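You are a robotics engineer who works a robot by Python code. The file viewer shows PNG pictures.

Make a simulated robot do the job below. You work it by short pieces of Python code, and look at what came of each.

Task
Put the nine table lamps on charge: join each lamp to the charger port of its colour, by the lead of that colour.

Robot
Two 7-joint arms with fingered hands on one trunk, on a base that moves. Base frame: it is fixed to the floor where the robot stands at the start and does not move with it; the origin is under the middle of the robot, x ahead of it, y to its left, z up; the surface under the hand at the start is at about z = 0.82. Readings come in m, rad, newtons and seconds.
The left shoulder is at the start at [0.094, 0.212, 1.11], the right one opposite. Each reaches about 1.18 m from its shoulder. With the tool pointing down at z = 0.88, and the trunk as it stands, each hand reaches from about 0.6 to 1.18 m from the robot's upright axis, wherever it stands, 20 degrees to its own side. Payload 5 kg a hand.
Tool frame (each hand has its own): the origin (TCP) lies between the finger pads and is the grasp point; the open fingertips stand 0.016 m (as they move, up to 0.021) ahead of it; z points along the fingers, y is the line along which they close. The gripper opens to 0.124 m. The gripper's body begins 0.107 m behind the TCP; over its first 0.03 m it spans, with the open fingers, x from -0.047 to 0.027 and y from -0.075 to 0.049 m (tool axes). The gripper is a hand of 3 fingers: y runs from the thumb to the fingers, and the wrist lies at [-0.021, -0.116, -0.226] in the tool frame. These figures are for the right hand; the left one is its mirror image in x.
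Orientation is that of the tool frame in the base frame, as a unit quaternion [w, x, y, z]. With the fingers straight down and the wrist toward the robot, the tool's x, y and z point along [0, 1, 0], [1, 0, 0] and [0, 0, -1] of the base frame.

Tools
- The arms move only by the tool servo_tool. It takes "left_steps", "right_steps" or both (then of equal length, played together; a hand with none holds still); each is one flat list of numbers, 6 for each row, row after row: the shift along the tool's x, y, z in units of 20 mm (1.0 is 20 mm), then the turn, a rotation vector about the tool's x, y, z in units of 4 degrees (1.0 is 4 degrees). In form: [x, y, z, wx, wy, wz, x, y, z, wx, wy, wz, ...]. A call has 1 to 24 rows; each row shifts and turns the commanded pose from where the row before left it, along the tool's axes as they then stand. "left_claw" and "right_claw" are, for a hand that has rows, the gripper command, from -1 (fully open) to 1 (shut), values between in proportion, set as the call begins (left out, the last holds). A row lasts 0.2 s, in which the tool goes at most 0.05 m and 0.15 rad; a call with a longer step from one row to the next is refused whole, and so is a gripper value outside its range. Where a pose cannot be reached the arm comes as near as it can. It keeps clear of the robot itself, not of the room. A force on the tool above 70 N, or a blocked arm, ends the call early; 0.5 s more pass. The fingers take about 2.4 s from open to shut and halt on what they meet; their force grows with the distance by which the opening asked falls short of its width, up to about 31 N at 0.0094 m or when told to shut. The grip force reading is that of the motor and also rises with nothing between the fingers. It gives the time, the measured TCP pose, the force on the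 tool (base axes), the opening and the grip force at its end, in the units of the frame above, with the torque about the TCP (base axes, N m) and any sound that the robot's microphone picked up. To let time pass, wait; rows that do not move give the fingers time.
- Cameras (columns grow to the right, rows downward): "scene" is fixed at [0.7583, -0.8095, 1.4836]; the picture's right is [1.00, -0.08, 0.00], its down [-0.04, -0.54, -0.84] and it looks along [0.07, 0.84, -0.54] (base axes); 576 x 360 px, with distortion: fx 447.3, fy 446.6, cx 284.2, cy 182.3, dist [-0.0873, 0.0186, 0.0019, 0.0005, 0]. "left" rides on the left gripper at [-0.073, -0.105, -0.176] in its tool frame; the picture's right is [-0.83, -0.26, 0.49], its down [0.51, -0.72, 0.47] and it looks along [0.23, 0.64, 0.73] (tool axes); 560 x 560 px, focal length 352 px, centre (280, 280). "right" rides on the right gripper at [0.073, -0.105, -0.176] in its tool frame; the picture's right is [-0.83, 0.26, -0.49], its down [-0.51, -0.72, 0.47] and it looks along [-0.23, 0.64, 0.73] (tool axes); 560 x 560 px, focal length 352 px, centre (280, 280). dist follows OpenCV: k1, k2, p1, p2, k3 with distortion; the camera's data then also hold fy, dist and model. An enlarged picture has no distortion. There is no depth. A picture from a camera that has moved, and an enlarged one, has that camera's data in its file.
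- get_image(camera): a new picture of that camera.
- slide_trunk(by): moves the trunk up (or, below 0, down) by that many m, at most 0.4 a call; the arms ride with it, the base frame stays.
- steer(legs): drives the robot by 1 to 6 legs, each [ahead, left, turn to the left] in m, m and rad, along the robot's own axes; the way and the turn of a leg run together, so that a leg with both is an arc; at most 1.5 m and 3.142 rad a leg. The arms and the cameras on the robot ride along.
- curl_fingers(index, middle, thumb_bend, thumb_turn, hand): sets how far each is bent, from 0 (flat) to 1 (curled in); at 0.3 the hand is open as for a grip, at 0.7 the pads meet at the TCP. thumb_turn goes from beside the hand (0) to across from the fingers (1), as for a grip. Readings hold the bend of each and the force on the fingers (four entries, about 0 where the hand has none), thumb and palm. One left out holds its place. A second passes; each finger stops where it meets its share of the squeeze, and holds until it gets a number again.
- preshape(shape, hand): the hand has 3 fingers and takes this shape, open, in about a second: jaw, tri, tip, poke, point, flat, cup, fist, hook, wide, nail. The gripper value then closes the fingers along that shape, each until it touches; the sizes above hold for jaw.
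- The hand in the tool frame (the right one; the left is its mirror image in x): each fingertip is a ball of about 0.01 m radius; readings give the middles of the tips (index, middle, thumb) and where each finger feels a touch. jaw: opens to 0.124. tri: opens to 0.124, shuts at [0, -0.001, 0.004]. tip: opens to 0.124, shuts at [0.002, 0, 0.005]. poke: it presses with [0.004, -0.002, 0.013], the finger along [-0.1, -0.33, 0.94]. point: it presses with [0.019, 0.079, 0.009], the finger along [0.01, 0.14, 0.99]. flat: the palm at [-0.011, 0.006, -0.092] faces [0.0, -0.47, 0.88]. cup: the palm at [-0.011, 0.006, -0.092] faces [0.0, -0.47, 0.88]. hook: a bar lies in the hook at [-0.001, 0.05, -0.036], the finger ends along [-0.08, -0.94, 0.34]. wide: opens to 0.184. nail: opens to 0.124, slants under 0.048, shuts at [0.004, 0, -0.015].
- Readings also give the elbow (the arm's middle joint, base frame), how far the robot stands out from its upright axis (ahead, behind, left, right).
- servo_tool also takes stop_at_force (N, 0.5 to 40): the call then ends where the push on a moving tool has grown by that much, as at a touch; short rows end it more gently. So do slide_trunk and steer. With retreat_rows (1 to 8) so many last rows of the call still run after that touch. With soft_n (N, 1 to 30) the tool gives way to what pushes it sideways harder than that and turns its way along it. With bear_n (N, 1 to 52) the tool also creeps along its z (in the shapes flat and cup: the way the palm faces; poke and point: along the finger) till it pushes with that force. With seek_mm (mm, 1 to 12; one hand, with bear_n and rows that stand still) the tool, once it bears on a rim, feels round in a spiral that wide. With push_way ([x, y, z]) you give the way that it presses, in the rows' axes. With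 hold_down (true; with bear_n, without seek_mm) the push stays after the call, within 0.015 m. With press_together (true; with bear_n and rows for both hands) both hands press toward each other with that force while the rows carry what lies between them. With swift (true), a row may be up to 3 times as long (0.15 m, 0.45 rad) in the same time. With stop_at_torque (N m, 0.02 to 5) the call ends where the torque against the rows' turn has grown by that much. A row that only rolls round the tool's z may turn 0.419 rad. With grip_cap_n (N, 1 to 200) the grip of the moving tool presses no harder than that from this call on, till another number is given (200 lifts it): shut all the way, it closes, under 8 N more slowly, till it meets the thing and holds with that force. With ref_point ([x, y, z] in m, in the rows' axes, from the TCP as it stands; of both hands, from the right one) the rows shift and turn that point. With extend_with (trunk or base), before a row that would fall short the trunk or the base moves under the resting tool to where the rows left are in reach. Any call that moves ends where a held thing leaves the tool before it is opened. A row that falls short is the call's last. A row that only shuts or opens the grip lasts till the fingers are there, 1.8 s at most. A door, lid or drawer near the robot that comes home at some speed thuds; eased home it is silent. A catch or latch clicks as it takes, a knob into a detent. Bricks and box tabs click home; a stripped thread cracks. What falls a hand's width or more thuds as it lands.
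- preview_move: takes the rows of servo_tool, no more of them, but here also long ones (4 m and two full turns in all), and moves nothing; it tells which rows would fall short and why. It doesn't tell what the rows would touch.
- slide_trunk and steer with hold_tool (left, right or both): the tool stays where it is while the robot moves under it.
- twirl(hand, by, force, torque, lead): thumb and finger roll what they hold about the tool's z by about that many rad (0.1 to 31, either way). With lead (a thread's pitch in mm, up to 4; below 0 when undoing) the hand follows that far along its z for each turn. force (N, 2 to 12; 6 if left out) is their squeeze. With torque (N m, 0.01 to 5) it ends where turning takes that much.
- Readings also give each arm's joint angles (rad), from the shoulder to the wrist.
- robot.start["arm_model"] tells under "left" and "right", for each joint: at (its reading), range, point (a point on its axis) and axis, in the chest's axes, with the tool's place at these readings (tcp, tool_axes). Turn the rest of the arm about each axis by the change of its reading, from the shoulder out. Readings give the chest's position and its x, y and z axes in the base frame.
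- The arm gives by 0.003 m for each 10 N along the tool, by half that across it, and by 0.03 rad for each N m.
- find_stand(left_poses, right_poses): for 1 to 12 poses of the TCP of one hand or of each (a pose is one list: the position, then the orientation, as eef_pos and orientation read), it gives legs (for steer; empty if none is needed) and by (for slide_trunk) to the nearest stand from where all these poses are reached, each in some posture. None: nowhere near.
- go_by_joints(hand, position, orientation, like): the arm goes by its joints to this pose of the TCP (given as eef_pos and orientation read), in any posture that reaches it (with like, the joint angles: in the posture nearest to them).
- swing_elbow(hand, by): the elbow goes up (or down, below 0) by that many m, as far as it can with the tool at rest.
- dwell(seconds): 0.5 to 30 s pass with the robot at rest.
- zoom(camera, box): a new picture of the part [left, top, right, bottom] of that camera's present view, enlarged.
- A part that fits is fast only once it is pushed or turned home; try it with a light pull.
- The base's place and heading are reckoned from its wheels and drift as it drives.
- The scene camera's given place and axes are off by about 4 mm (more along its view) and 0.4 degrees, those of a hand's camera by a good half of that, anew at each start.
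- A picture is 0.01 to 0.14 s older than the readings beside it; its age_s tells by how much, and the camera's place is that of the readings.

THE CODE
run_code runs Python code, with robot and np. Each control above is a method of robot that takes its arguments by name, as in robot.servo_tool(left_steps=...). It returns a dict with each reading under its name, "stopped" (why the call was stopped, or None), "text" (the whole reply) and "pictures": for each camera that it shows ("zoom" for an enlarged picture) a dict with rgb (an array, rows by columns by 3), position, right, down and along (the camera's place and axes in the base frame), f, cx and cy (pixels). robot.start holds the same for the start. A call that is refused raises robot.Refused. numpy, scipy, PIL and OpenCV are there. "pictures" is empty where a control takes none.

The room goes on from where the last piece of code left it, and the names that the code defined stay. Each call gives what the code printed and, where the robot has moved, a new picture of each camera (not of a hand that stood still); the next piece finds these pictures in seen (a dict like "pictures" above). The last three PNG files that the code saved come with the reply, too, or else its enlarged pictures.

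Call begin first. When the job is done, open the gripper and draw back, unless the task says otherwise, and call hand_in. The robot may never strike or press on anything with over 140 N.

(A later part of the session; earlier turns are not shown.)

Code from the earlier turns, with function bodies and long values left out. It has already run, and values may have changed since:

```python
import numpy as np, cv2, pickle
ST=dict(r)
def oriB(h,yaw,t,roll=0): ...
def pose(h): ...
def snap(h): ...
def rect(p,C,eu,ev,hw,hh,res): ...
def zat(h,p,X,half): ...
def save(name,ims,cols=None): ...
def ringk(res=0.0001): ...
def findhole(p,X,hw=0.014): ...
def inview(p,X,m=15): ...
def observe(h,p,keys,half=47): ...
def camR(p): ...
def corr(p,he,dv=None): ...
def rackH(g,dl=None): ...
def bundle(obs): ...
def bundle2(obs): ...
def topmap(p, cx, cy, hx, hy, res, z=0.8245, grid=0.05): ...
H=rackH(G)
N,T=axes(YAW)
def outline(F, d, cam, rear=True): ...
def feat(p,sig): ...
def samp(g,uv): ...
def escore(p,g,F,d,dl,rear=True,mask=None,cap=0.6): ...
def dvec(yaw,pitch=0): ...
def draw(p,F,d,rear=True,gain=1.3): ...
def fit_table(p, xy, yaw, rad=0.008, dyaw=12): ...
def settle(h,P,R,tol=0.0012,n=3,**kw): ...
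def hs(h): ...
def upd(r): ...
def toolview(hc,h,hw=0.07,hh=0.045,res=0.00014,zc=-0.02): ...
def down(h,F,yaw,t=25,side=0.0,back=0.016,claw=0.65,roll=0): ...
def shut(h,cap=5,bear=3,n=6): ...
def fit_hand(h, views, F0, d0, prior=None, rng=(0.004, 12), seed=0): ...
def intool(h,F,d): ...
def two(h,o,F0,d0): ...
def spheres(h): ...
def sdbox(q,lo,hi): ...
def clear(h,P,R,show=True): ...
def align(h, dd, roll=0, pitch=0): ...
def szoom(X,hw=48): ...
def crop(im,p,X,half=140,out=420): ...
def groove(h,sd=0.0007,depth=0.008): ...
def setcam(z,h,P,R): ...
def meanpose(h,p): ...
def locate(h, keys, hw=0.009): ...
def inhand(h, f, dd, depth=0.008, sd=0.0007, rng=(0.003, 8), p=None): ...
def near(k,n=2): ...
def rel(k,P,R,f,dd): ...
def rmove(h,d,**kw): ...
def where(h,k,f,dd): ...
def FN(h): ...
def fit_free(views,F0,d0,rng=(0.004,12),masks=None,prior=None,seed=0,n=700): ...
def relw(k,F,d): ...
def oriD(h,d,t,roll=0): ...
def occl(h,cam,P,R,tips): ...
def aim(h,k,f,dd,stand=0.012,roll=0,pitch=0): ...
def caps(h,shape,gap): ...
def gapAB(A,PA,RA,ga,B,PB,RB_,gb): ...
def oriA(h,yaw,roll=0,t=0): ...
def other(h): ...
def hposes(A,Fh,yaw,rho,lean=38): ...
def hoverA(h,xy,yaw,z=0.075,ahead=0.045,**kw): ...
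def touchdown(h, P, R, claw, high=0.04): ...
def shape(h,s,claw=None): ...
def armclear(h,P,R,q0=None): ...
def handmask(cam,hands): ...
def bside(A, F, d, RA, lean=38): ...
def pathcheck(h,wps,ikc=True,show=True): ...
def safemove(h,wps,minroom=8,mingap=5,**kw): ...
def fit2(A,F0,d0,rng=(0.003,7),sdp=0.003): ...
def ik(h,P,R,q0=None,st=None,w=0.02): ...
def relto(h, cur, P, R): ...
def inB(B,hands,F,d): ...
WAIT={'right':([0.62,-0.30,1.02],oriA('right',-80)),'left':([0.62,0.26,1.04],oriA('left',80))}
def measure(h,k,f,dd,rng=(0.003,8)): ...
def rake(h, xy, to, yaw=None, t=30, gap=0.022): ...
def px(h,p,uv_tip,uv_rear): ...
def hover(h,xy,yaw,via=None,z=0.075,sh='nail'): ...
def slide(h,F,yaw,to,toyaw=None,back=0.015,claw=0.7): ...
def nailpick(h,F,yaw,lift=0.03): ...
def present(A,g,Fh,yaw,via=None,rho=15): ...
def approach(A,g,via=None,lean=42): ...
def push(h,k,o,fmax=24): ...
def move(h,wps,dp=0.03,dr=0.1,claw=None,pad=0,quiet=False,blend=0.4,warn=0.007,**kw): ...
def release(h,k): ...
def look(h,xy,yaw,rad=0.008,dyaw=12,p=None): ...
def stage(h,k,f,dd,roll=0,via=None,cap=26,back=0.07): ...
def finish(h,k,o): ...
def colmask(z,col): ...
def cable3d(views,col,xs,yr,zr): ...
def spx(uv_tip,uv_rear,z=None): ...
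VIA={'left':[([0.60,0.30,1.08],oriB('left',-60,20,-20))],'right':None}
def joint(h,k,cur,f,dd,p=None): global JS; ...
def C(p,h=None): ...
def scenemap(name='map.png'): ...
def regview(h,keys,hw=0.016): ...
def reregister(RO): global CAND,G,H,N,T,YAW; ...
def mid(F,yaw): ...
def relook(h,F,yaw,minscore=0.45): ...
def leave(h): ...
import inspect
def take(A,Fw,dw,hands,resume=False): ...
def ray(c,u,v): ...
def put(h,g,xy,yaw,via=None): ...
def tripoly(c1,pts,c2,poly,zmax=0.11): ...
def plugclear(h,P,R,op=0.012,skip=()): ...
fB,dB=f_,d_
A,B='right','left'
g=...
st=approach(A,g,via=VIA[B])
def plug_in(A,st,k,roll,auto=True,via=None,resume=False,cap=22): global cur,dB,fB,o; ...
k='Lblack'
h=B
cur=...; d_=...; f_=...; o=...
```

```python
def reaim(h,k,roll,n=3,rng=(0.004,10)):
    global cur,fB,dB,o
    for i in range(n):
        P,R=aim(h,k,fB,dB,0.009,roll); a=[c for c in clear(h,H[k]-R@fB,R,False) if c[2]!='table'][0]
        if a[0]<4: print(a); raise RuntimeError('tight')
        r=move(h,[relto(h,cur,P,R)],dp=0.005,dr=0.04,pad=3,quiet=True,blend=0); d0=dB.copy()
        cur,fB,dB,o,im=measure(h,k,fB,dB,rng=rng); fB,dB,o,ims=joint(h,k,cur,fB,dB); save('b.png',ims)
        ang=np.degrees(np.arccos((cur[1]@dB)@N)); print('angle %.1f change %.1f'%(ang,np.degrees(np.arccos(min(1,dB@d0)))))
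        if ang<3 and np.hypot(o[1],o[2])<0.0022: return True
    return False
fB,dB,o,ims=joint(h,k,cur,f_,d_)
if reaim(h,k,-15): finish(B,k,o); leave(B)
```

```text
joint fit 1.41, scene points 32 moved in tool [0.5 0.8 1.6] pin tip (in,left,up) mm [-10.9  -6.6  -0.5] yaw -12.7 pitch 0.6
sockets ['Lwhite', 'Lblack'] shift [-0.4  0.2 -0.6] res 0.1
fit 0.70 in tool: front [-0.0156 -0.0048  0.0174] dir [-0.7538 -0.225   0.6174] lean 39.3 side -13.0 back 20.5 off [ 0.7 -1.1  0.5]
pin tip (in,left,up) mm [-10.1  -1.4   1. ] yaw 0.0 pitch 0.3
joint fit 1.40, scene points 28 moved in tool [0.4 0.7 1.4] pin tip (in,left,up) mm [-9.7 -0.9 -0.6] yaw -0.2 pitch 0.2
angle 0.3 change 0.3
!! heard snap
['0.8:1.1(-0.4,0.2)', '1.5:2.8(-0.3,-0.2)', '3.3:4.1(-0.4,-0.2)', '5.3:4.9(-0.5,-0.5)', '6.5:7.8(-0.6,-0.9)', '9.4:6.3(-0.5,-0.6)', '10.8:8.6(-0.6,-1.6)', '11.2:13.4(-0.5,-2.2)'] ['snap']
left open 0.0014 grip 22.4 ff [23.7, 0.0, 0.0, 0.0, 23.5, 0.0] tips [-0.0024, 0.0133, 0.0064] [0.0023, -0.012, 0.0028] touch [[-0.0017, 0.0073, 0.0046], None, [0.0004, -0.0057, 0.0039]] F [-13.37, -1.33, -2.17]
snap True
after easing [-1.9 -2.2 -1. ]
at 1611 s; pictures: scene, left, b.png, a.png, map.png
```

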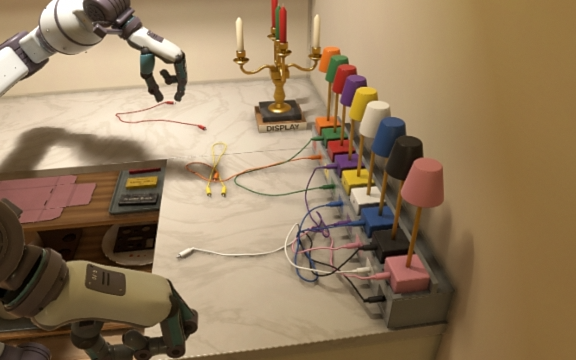

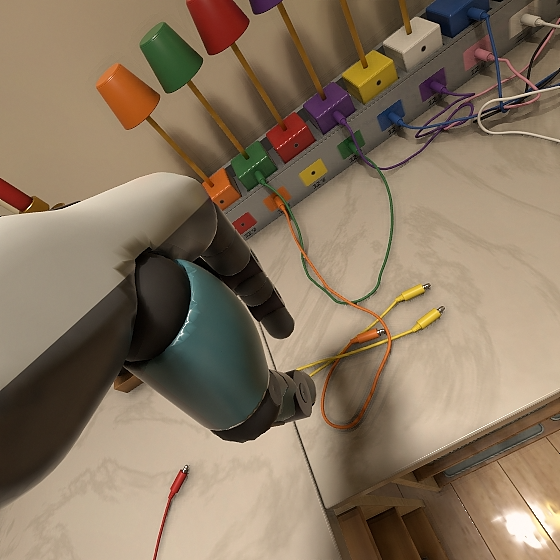

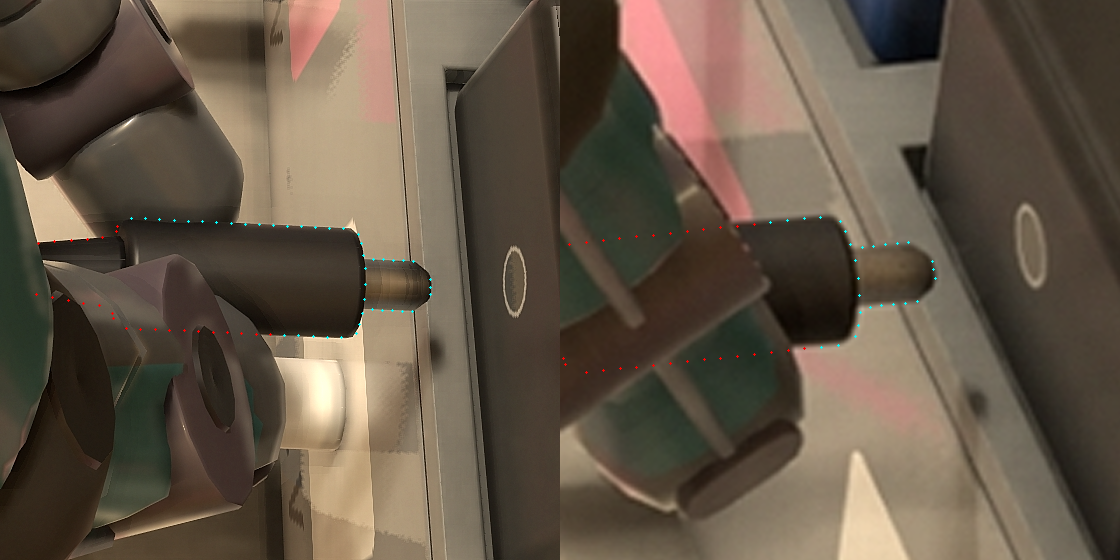

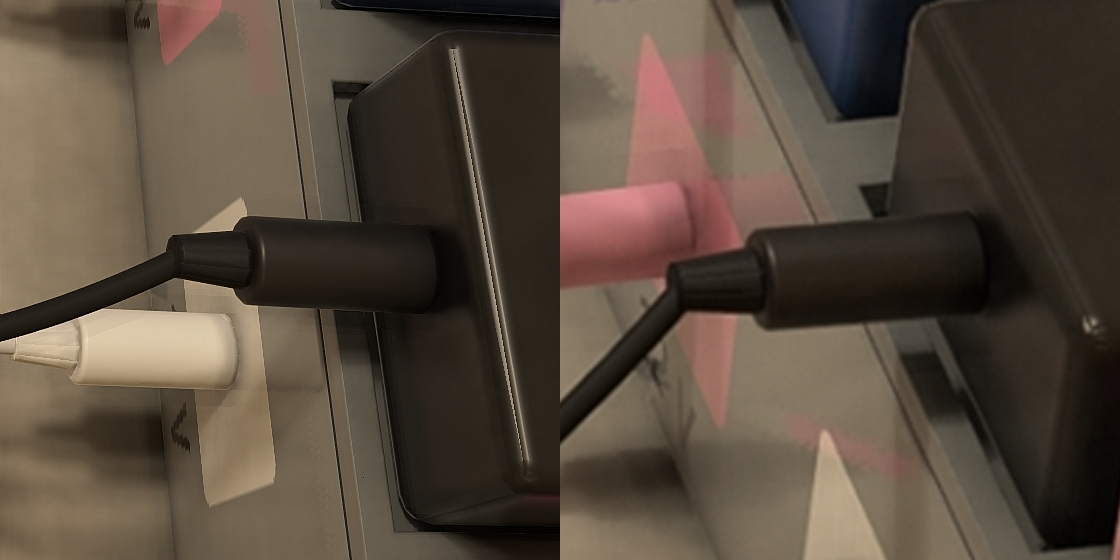

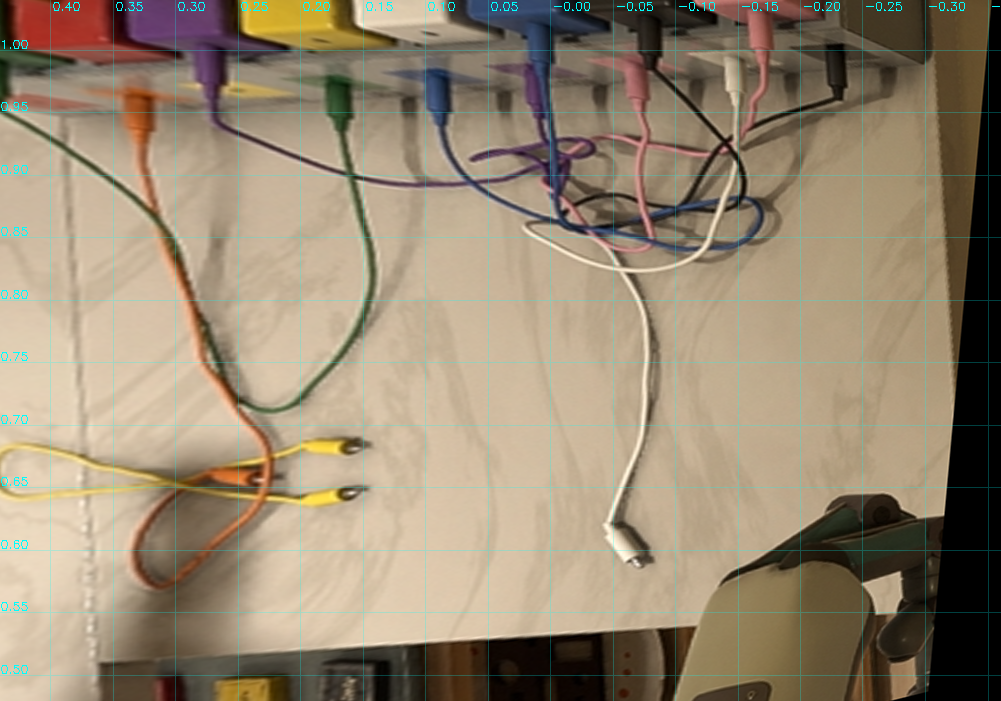

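```python
xy,yaw=(0.604,-0.063),-145
hover(A,xy,yaw); F,yaw,s,im=look(A,xy,yaw,dyaw=15); save('c.png',im)
if s>0.45:
    F,yaw=relook(A,F,yaw)
    g=nailpick(A,F,yaw); present(A,g,[0.78,-0.23,0.94],-55,via=[([0.66,-0.17,0.91],oriA(A,-100,5))])
    save('b.png',zat(A,snap(A),pose(A)[0]+np.array([-0.02,0.05,-0.03]),140)['rgb'])
```

```text
q [2.548, 0.126, -1.873, 2.018, -1.567, 1.801, -0.372]
plug front [ 0.5928 -0.0692  0.8259] yaw -141.7 score 0.71
q [2.55, 0.133, -1.873, 2.037, -1.599, 1.787, -0.419]
plug front [ 0.5935 -0.0689  0.8259] yaw -141.7 score 0.70
down: off plan [-1.2  0.4 -0.7] touch [[0.0097, 0.0149, -0.0049], None, None]
None [ 0.594  -0.0689  0.8139]
right open 0.0064 grip 5.2 ff [5.8, 0.1, 0.1, 0.0, 4.2, 0.0] tips [0.0053, 0.0109, -0.0151] [0.0027, -0.0153, -0.0171] touch [[0.0065, 0.0056, -0.0119], None, [0.003, -0.0068, -0.0141]] F [0.14, -0.04, 2.91]
right open 0.0045 grip 12.4 ff [9.5, 0.1, 0.1, 0.0, 9.3, 0.0] tips [0.0053, 0.0112, -0.0146] [0.0034, -0.0136, -0.0173] touch [[0.0046, 0.0041, -0.0123], None, [0.0028, -0.0076, -0.0138]] F [-0.2, 0.8, 0.3]
right open 0.0037 grip 12.3 ff [10.6, 0.1, 0.0, 0.1, 10.4, 0.0] tips [0.0061, 0.01, -0.0134] [0.0029, -0.0148, -0.0168] touch [[0.0043, 0.0028, -0.0114], None, [0.0038, -0.0067, -0.0122]] F [0.0, 0.18, -0.02]
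at 1631 s; pictures: scene, right, c.png, b.png
```

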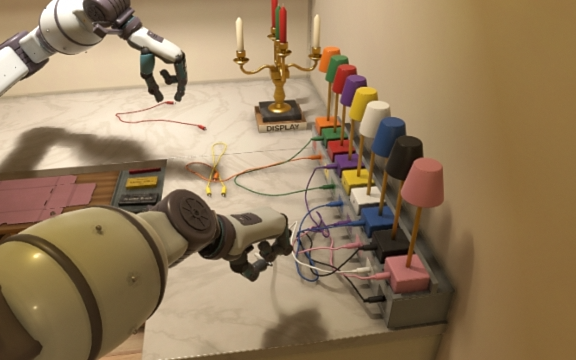

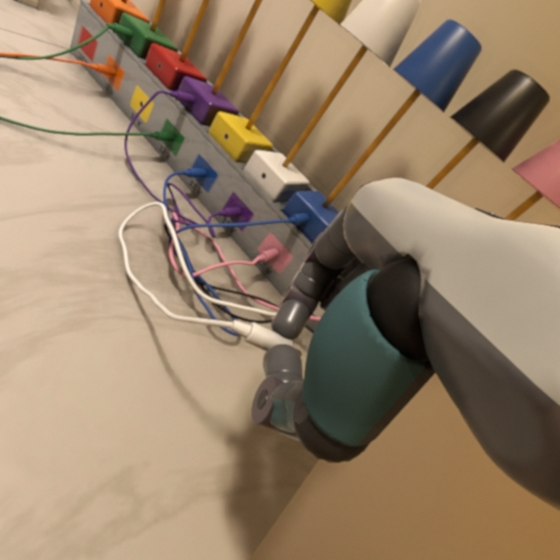

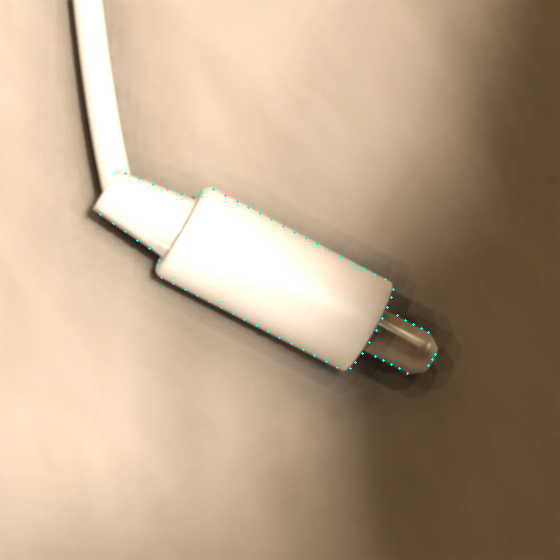

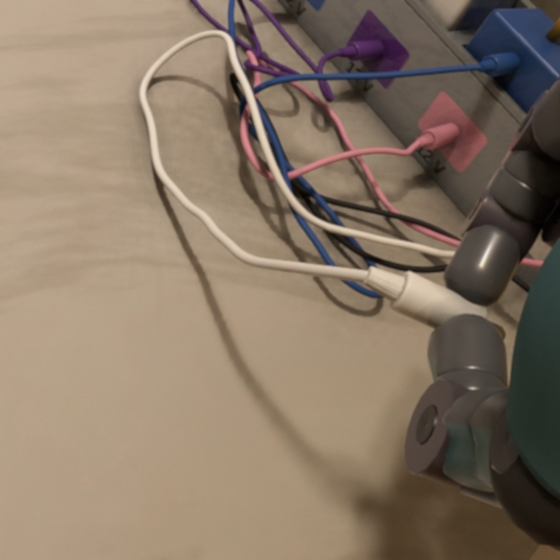

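```python
st=approach(A,g,via=VIA[B]); inB(B,st[2],st[0],st[1])
```

```text
two-view fit 1.39 shift in A axes [ 0.2 -1.  -1.6] dir [-0.999  0.036 -0.011]
two-view fit 1.41 shift in A axes [ 1.3  0.4 -0. ] dir [-0.998  0.062 -0.026]
for B: back 20.6 across 1.0 outward 0.6
at 1640 s; pictures: scene, left, a.png
```

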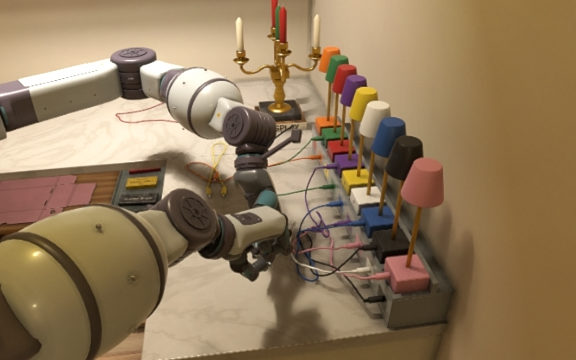

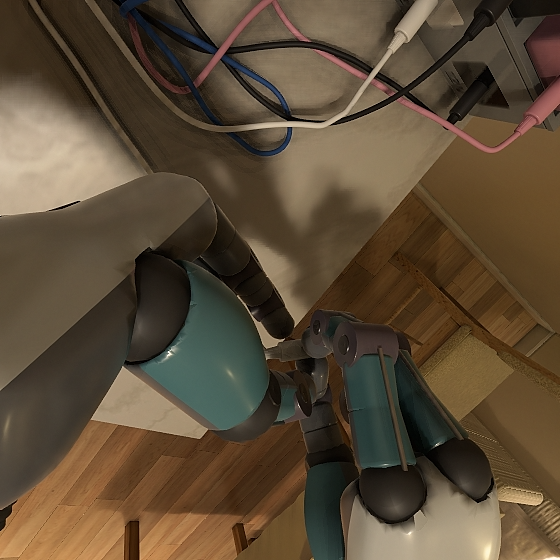

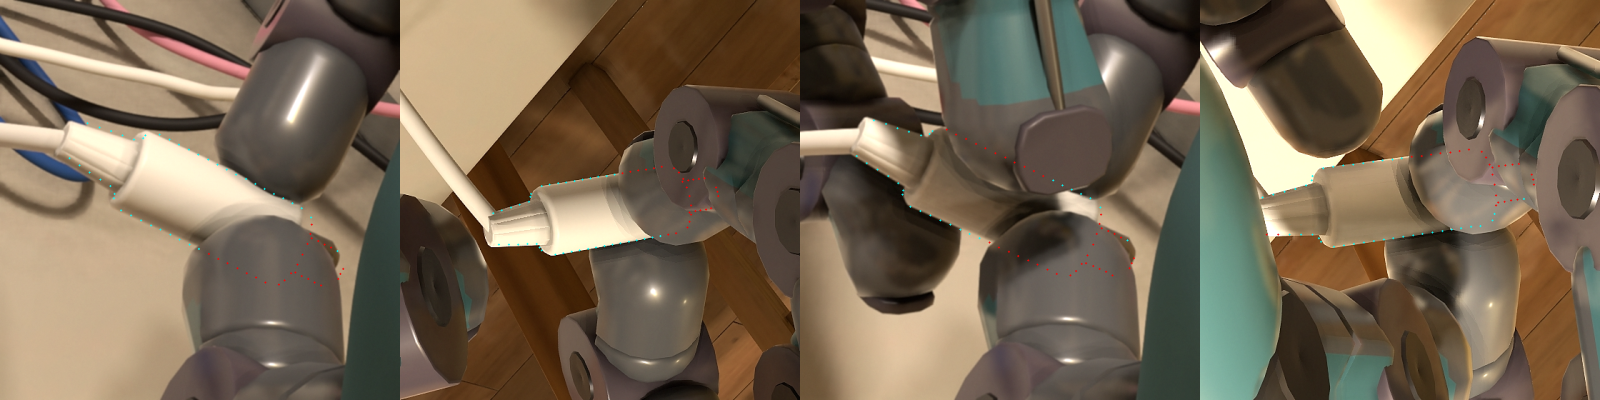

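```python
k='Lwhite'
if plug_in(A,st,k,-15): leave(B)
```

```text
for B: back 20.6 across 1.0 outward 0.6
left open 0.007 grip 5.7 ff [5.8, 0.0, 0.0, 0.0, 4.9, 0.1] tips [-0.0031, 0.0132, 0.0058] [-0.0003, -0.0136, 0.0033] touch [[-0.0035, 0.0061, 0.0056], None, [-0.0009, -0.0047, 0.0027]] F [-0.16, 0.21, 0.0]
left open 0.0064 grip 14.4 ff [13.1, 0.1, 0.1, 0.0, 12.8, 0.0] tips [-0.0024, 0.0121, 0.0064] [-0.0015, -0.0128, 0.0033] touch [[-0.0026, 0.0067, 0.0048], None, [-0.0025, -0.0049, 0.0027]] F [-0.5, 0.1, 0.3]
fit 0.87 in tool: front [-0.018  -0.002   0.0157] dir [-0.808  -0.1079  0.5792] lean 35.6 side -6.2 back 19.5 off [-0.4  0.5 -0.4]
clear [(20, 'thk', 'base'), (21, 'dip', 'base'), (26, 'cam', 'shade'), (26, 'dip', 'rack')] [(89, 'mpip', 'table')]
left open 0.0049 grip 10.1 ff [10.0, 0.0, 0.0, 0.0, 9.9, 0.1] tips [-0.0032, 0.0135, 0.0068] [-0.0018, -0.0125, 0.0044] touch [[-0.004, 0.0074, 0.005], None, [-0.0032, -0.005, 0.0032]] F [0.1, 0.01, -0.22]
sockets ['Lyellow', 'Lwhite'] shift [-0.1  1.3  0.4] res 0.2
fit 0.57 in tool: front [-0.0198 -0.0002  0.0153] dir [-0.8681 -0.0572  0.4932] lean 29.6 side -3.3 back 19.8 off [-0.1  0.5 -0.1]
pin tip (in,left,up) mm [-13.1   5.9   1.3] yaw 4.4 pitch 5.1
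joint fit 0.80, scene points 32 moved in tool [0.3 0.7 1.4] pin tip (in,left,up) mm [-12.6   6.3  -0.2] yaw 4.1 pitch 5.0
sockets ['Lyellow', 'Lwhite'] shift [0.1 1.7 0.3] res 0.2
fit 0.68 in tool: front [-0.0186  0.0001  0.0164] dir [-0.8147 -0.0151  0.5796] lean 35.4 side -0.9 back 20.0 off [-0.1 -0.1 -0.1]
pin tip (in,left,up) mm [-10.7  -1.6  -0.5] yaw 1.2 pitch -6.2
joint fit 0.95, scene points 31 moved in tool [0.2 0.4 0.7] pin tip (in,left,up) mm [-10.6  -1.4  -1.3] yaw 1.2 pitch -6.7
sockets ['Lyellow', 'Lwhite'] shift [0.9 0.4 0.2] res 0.2
fit 0.59 in tool: front [-0.0188 -0.0003  0.0158] dir [-0.8251 -0.0277  0.5644] lean 34.4 side -1.6 back 20.6 off [-0.  -0.1 -0. ]
pin tip (in,left,up) mm [-10.1  -0.8   1.1] yaw -0.6 pitch 1.6
joint fit 0.86, scene points 32 moved in tool [0.3 0.5 1. ] pin tip (in,left,up) mm [-9.8 -0.6 -0.1] yaw -0.6 pitch 0.4
q [2.527, 0.463, -2.054, 1.545, -1.909, 1.447, -0.108]
JS [ 0.8584 32.      0.0012] angle 0.7 (19, 'dip', 'base')
waiting for a look
at 1660 s; pictures: scene, right, left, a.png, b.png
```

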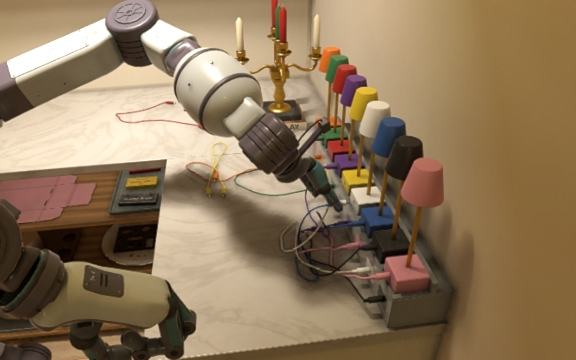

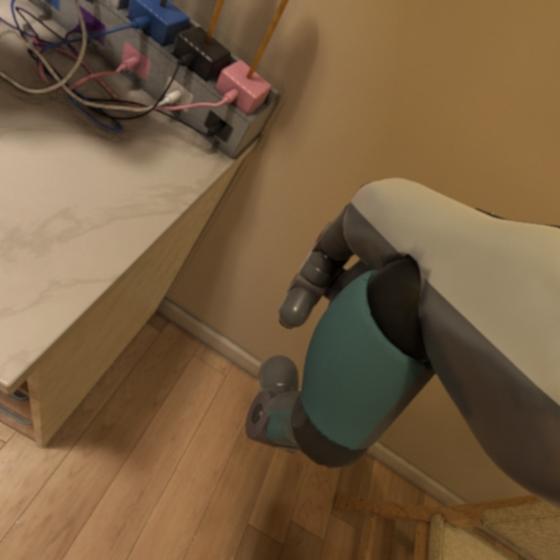

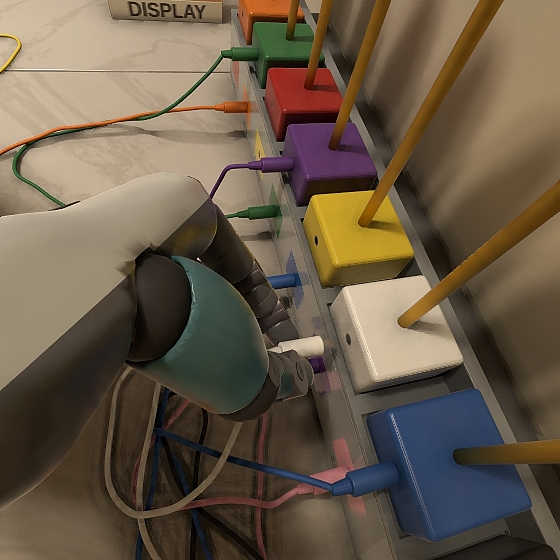

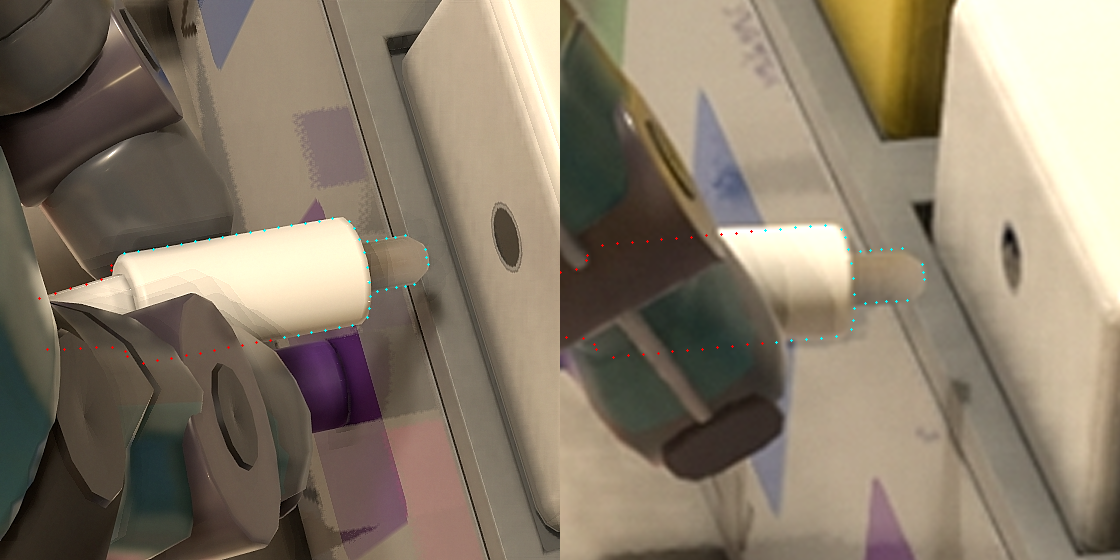

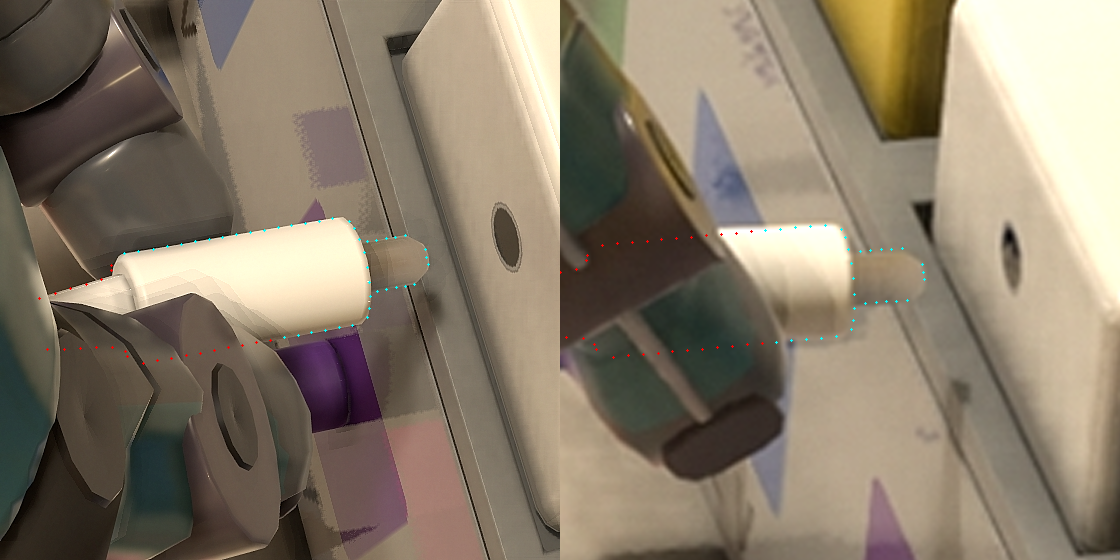

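```python
h=B; hs(h)
r=upd(robot.servo_tool(left_steps=[0]*6*5,left_claw=1.0,grip_cap_n=24)); hs(h); print(r['text'][-600:])
cur,f_,d_,o,im=measure(h,k,fB,dB,rng=(0.004,10)); f_,d_,o,ims=joint(h,k,cur,f_,d_); save('b.png',ims)
```

```text
left open 0.0053 grip 10.4 ff [9.8, 0.1, 0.0, 0.0, 9.5, 0.0] tips [-0.0028, 0.0135, 0.0054] [-0.0009, -0.0128, 0.0031] touch [[-0.003, 0.0076, 0.0049], None, [-0.0025, -0.0054, 0.0019]] F [0.17, -0.61, -0.33]
left open 0.0042 grip 10.9 ff [10.2, 0.0, 0.1, 0.1, 9.6, 0.0] tips [-0.003, 0.0146, 0.0059] [-0.0008, -0.0123, 0.0048] touch [[-0.0035, 0.0069, 0.0055], None, [-0.0021, -0.0052, 0.0031]] F [0.0, -0.05, -0.21]
5, 1.0]
right_finger forces: [0.0, 0.0, 0.0, 0.0, 0.0, 0.0]
right_fingertips: [[0.0043, 0.0209, -0.0149], [-0.0129, -0.0034, -0.0573], [0.0028, -0.0225, -0.0166]]
right_joint angles: [2.646, 1.333, -1.705, 2.274, -1.745, 1.281, -2.328]
right_elbow: [0.2291, -0.844, 1.1662]
left joints allow a turn about the tool's z of: [1.396, -3.491]
trunk travel left (down, up): [-0.294, 0.269]
robot x, y, heading: [-0.0045, -0.1804, 0.003]
stands out: [0.953, 0.295, 0.491, 0.75]
chest position: [0.0799, -0.1774, 1.1135]
chest axes: [[0.8152, -0.0009, -0.5792], [0.0011, 1.0, 0.0], [0.5792, -0.0006, 0.8152]]
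sockets ['Lyellow', 'Lwhite'] shift [0.9 0.5 0.1] res 0.2
fit 0.63 in tool: front [-0.0179 -0.0013  0.0166] dir [-0.8155 -0.1089  0.5684] lean 34.9 side -6.3 back 19.7 off [ 0.1 -0.3  0. ]
pin tip (in,left,up) mm [-10.6  -2.8   0.3] yaw -5.2 pitch 2.3
joint fit 0.94, scene points 32 moved in tool [0.2 0.3 0.7] pin tip (in,left,up) mm [-10.4  -2.6  -0.7] yaw -5.2 pitch 0.9
at 1661 s; pictures: scene, b.png
```

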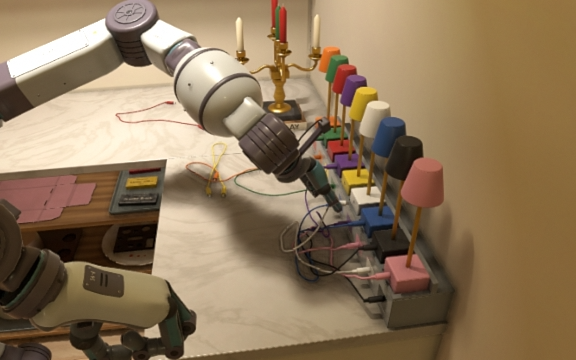

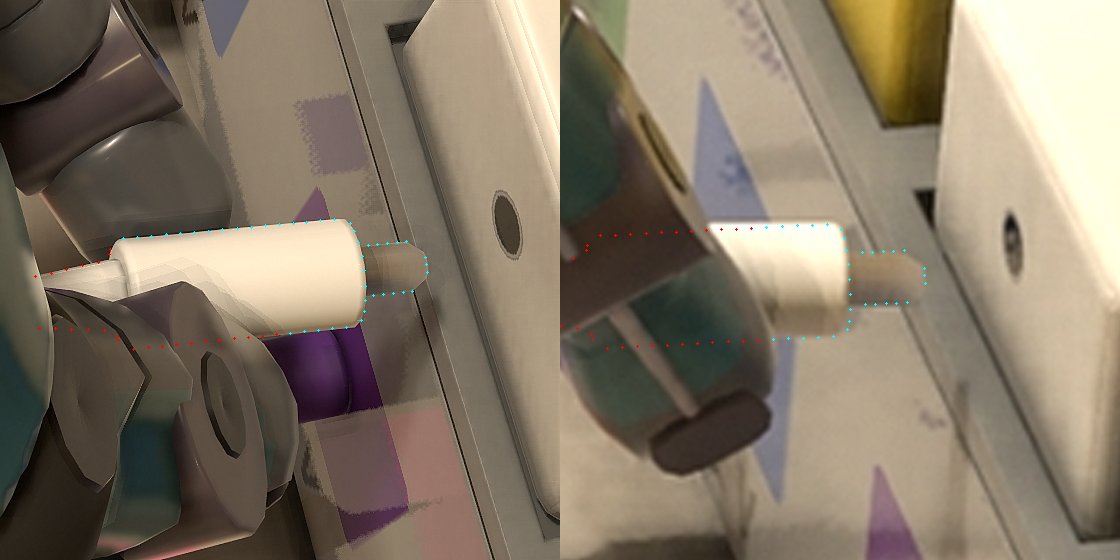

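```python
PUSH_SRC=inspect.getsource(push).replace("        if -F[0]>fmax or","        if depth()>15.5 and not heard: print('no snap by 15 mm'); break\n        if depth()>17: break\n        if -F[0]>fmax or"); exec(PUSH_SRC,globals())
fB,dB=f_,d_
if reaim(h,k,-15,rng=(0.002,5)): finish(B,k,o); leave(B)
```

```text
sockets ['Lyellow', 'Lwhite'] shift [ 1.2  1.2 -0. ] res 0.4
fit 0.55 in tool: front [-0.0177 -0.0012  0.0168] dir [-0.8077 -0.1043  0.5803] lean 35.7 side -6.0 back 19.7 off [ 0.1 -0.3  0. ]
pin tip (in,left,up) mm [-9.4  0.5  0.9] yaw 0.1 pitch 0.5
joint fit 0.82, scene points 31 moved in tool [0.2 0.3 0.6] pin tip (in,left,up) mm [-9.3  0.7  0.1] yaw 0.1 pitch -0.5
angle 0.5 change 0.4
!! heard snap
['2.5:0.9(-0.0,-0.1)', '5.1:2.0(1.0,-0.9)', '8.0:2.8(0.9,-0.8)', '8.0:2.3(-0.2,0.4)', '8.2:7.8(0.8,-1.0)', '8.7:11.0(0.7,-1.7)', '9.1:10.2(-0.4,-2.2)', '10.7:13.5(-0.3,-2.5)', '12.0:12.1(-0.4,-2.6)'] ['snap']
left open 0.0051 grip 24.1 ff [23.1, 0.1, 0.0, 0.0, 23.6, 0.0] tips [-0.004, 0.0134, 0.0057] [-0.0008, -0.0113, 0.0028] touch [[-0.0034, 0.0062, 0.0033], None, [-0.0042, -0.0037, 0.002]] F [-12.09, -1.1, -2.6]
snap True
after easing [-2.4 -2.5 -1.3]
at 1687 s; pictures: scene, left, b.png, a.png, map.png
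```

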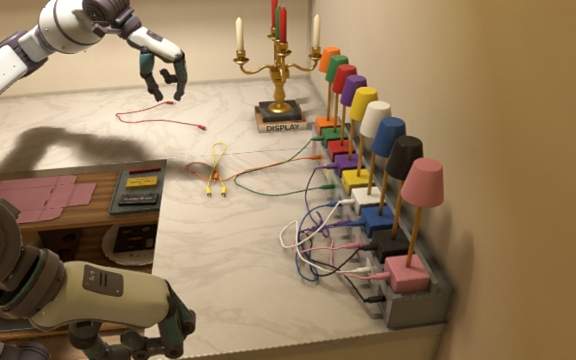

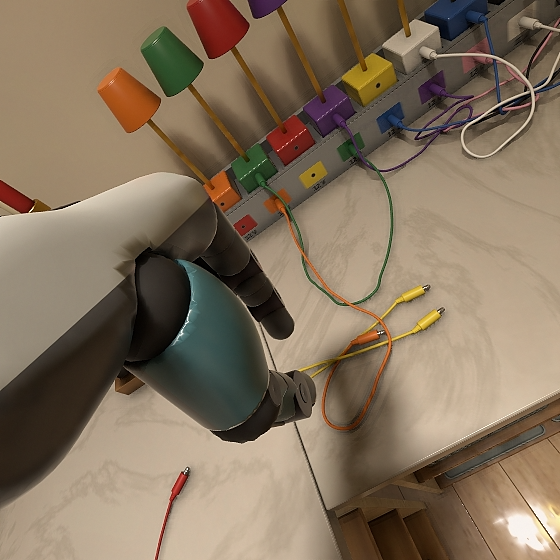

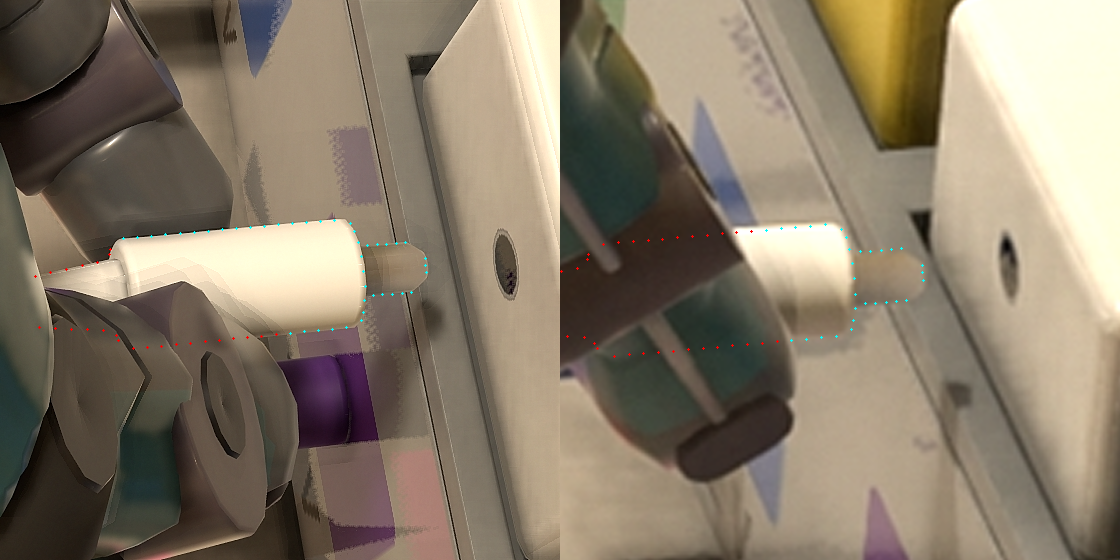

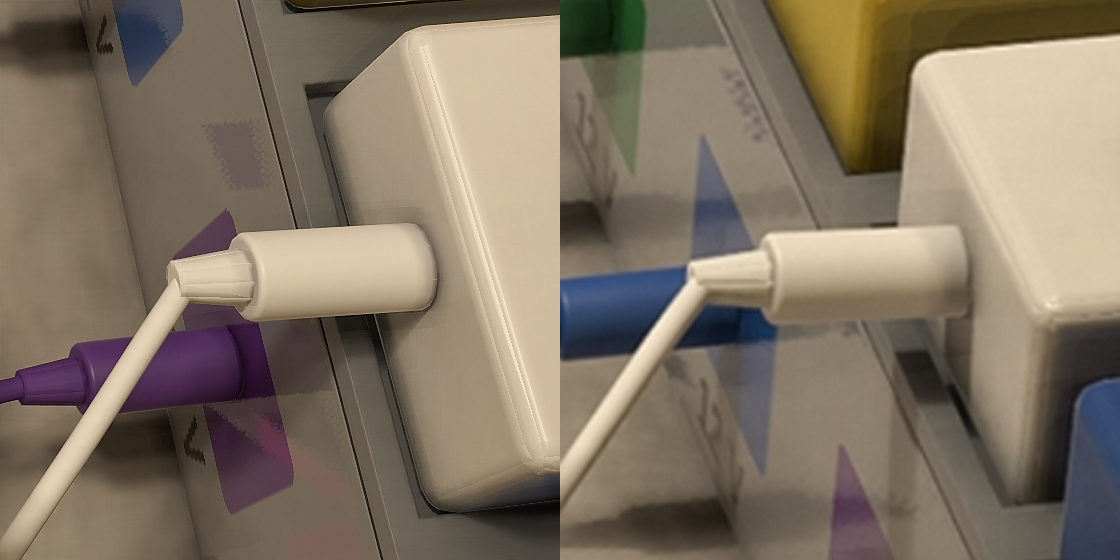

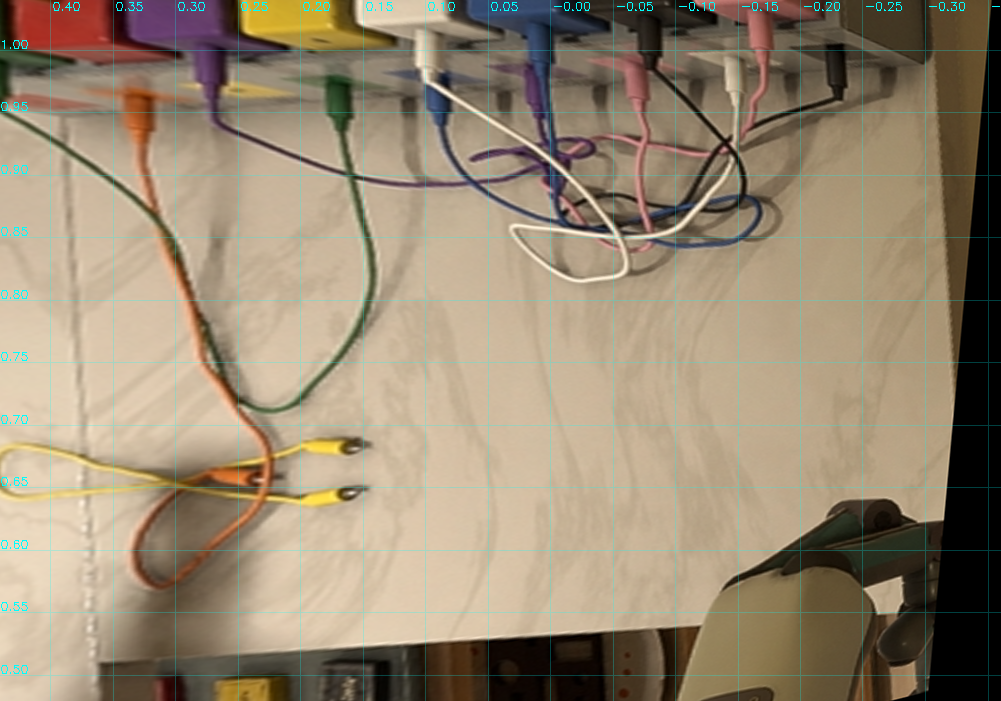

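```python
h='left'
safemove(h,[([0.61,0.36,0.93],oriB(h,-65,5))],quiet=True,pad=3)
X=np.array([0.652,0.285,0.826])
p=snap(h); cur=meanpose(h,p); pc=setcam(p,h,*cur); z=setcam(zat(h,pc,X,90),h,*cur); z2=szoom(X,36)
save('a.png',[z['rgb']]); save('b.png',z2['rgb'])
```

```text
at 1689 s; pictures: scene, left, a.png, b.png
```

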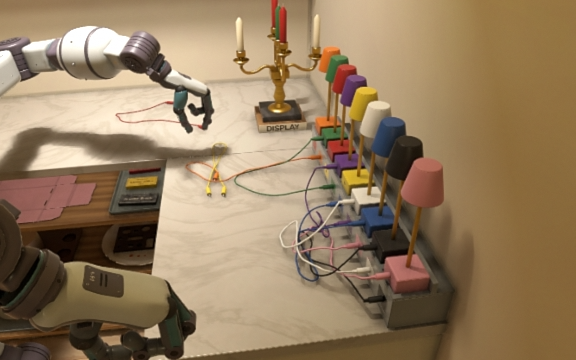

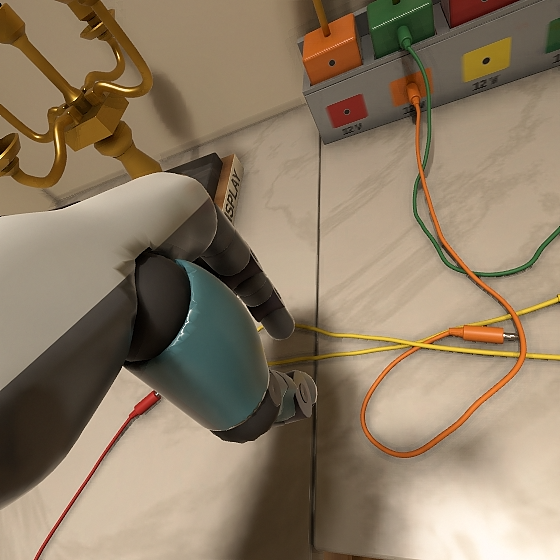

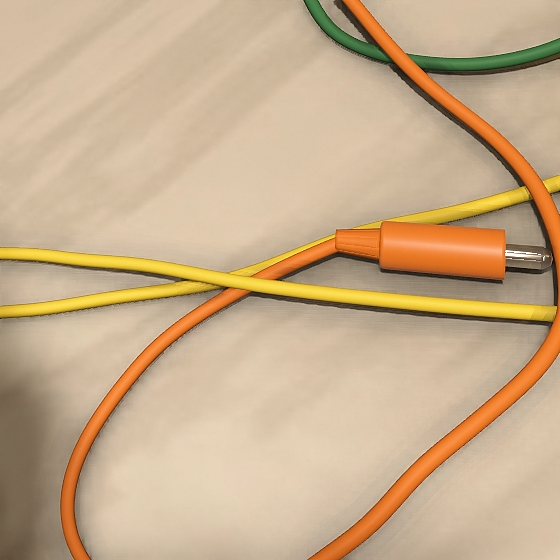

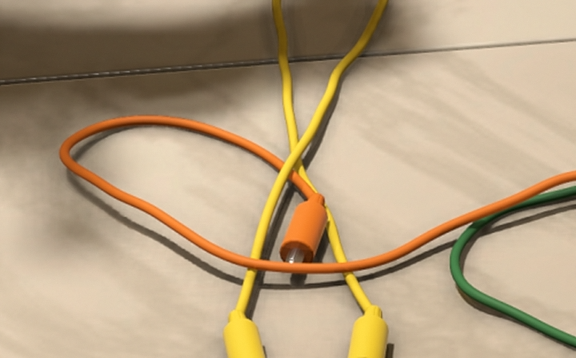

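```python
safemove('left',[PARK2:=([0.46,0.42,1.08],oriA('left',120))],quiet=True)
A,B='right','left'; xy,yaw=(0.683,0.175),-87
hover(A,xy,yaw,via=[([0.64,-0.05,1.0],oriA(A,-87))],sh='tip'); F,yaw,s,im=look(A,xy,yaw,dyaw=15); save('c.png',im)
if s>0.45: slide(A,F,yaw,(0.715,0.04),-80)
z2=szoom([0.66,0.25,0.83],64); save('a.png',z2['rgb'])
```

```text
q [2.353, -0.051, -1.737, 1.611, -2.054, 1.433, -1.459]
plug front [0.6824 0.1598 0.8259] yaw -93.6 score 0.87
down: off plan [-1.  -0.3 -1.7] touch [[0.0059, 0.0223, 0.0172], None, None]
None [0.6823 0.173  0.8362]
right open 0.0022 grip 3.9 ff [3.9, 0.1, 0.0, 0.0, 4.6, 0.0] tips [0.003, 0.0105, 0.0058] [0.0, -0.0134, 0.0036] touch [[0.0029, 0.0044, 0.0095], None, [0.0009, -0.0068, 0.008]] F [0.71, -0.29, 1.82]
right open 0.0038 grip 4.1 ff [3.4, 0.0, 0.0, 0.0, 3.3, 0.0] tips [0.003, 0.0105, 0.0058] [-0.0007, -0.0137, 0.0038] touch [[0.0023, 0.0046, 0.0089], None, [0.0014, -0.006, 0.0075]] F [0.5, -1.0, 0.5]
at 1714 s; pictures: scene, right, left, c.png, a.png
```

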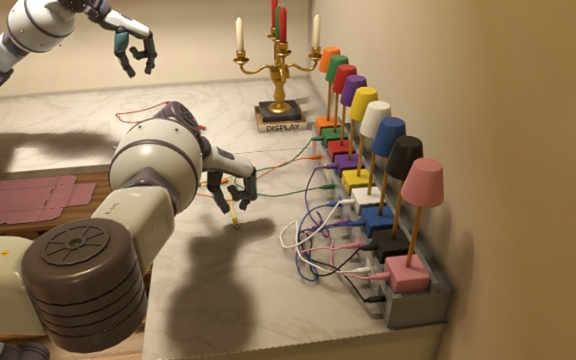

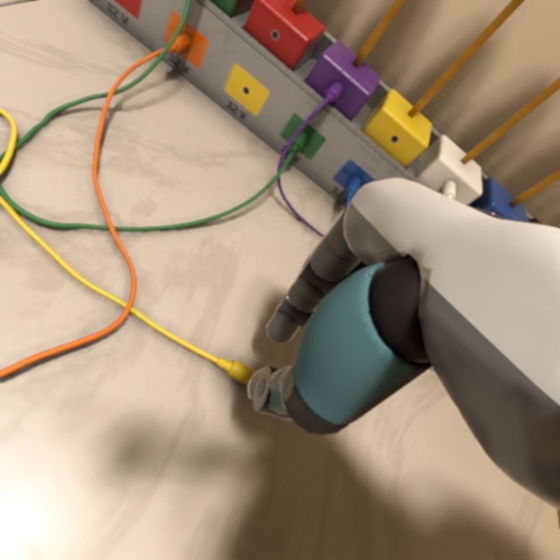

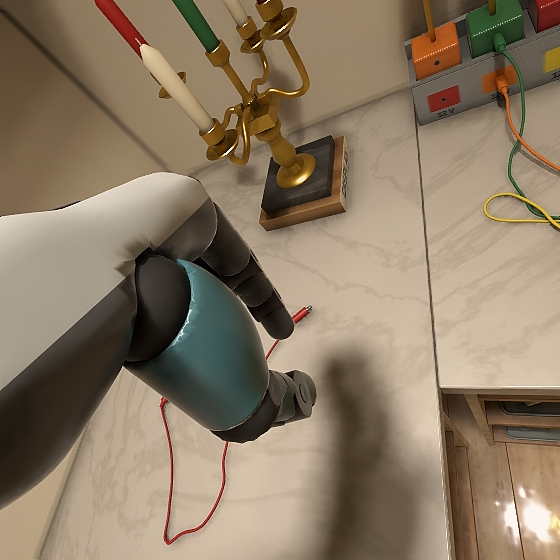

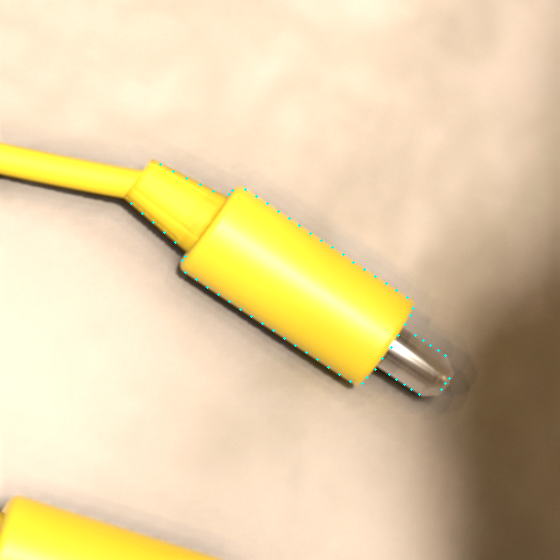

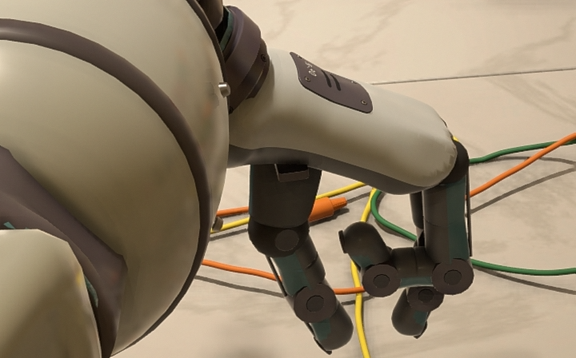

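```python
safemove(A,[([0.68,-0.05,0.98],oriA(A,-85)),WAIT[A]],quiet=True); scenemap(); save('a.png',cv2.resize(szoom([0.68,0.2,0.83],56)['rgb'],None,fx=1.6,fy=1.6,interpolation=cv2.INTER_CUBIC))
```

```text
at 1719 s; pictures: scene, right, map.png, a.png
```

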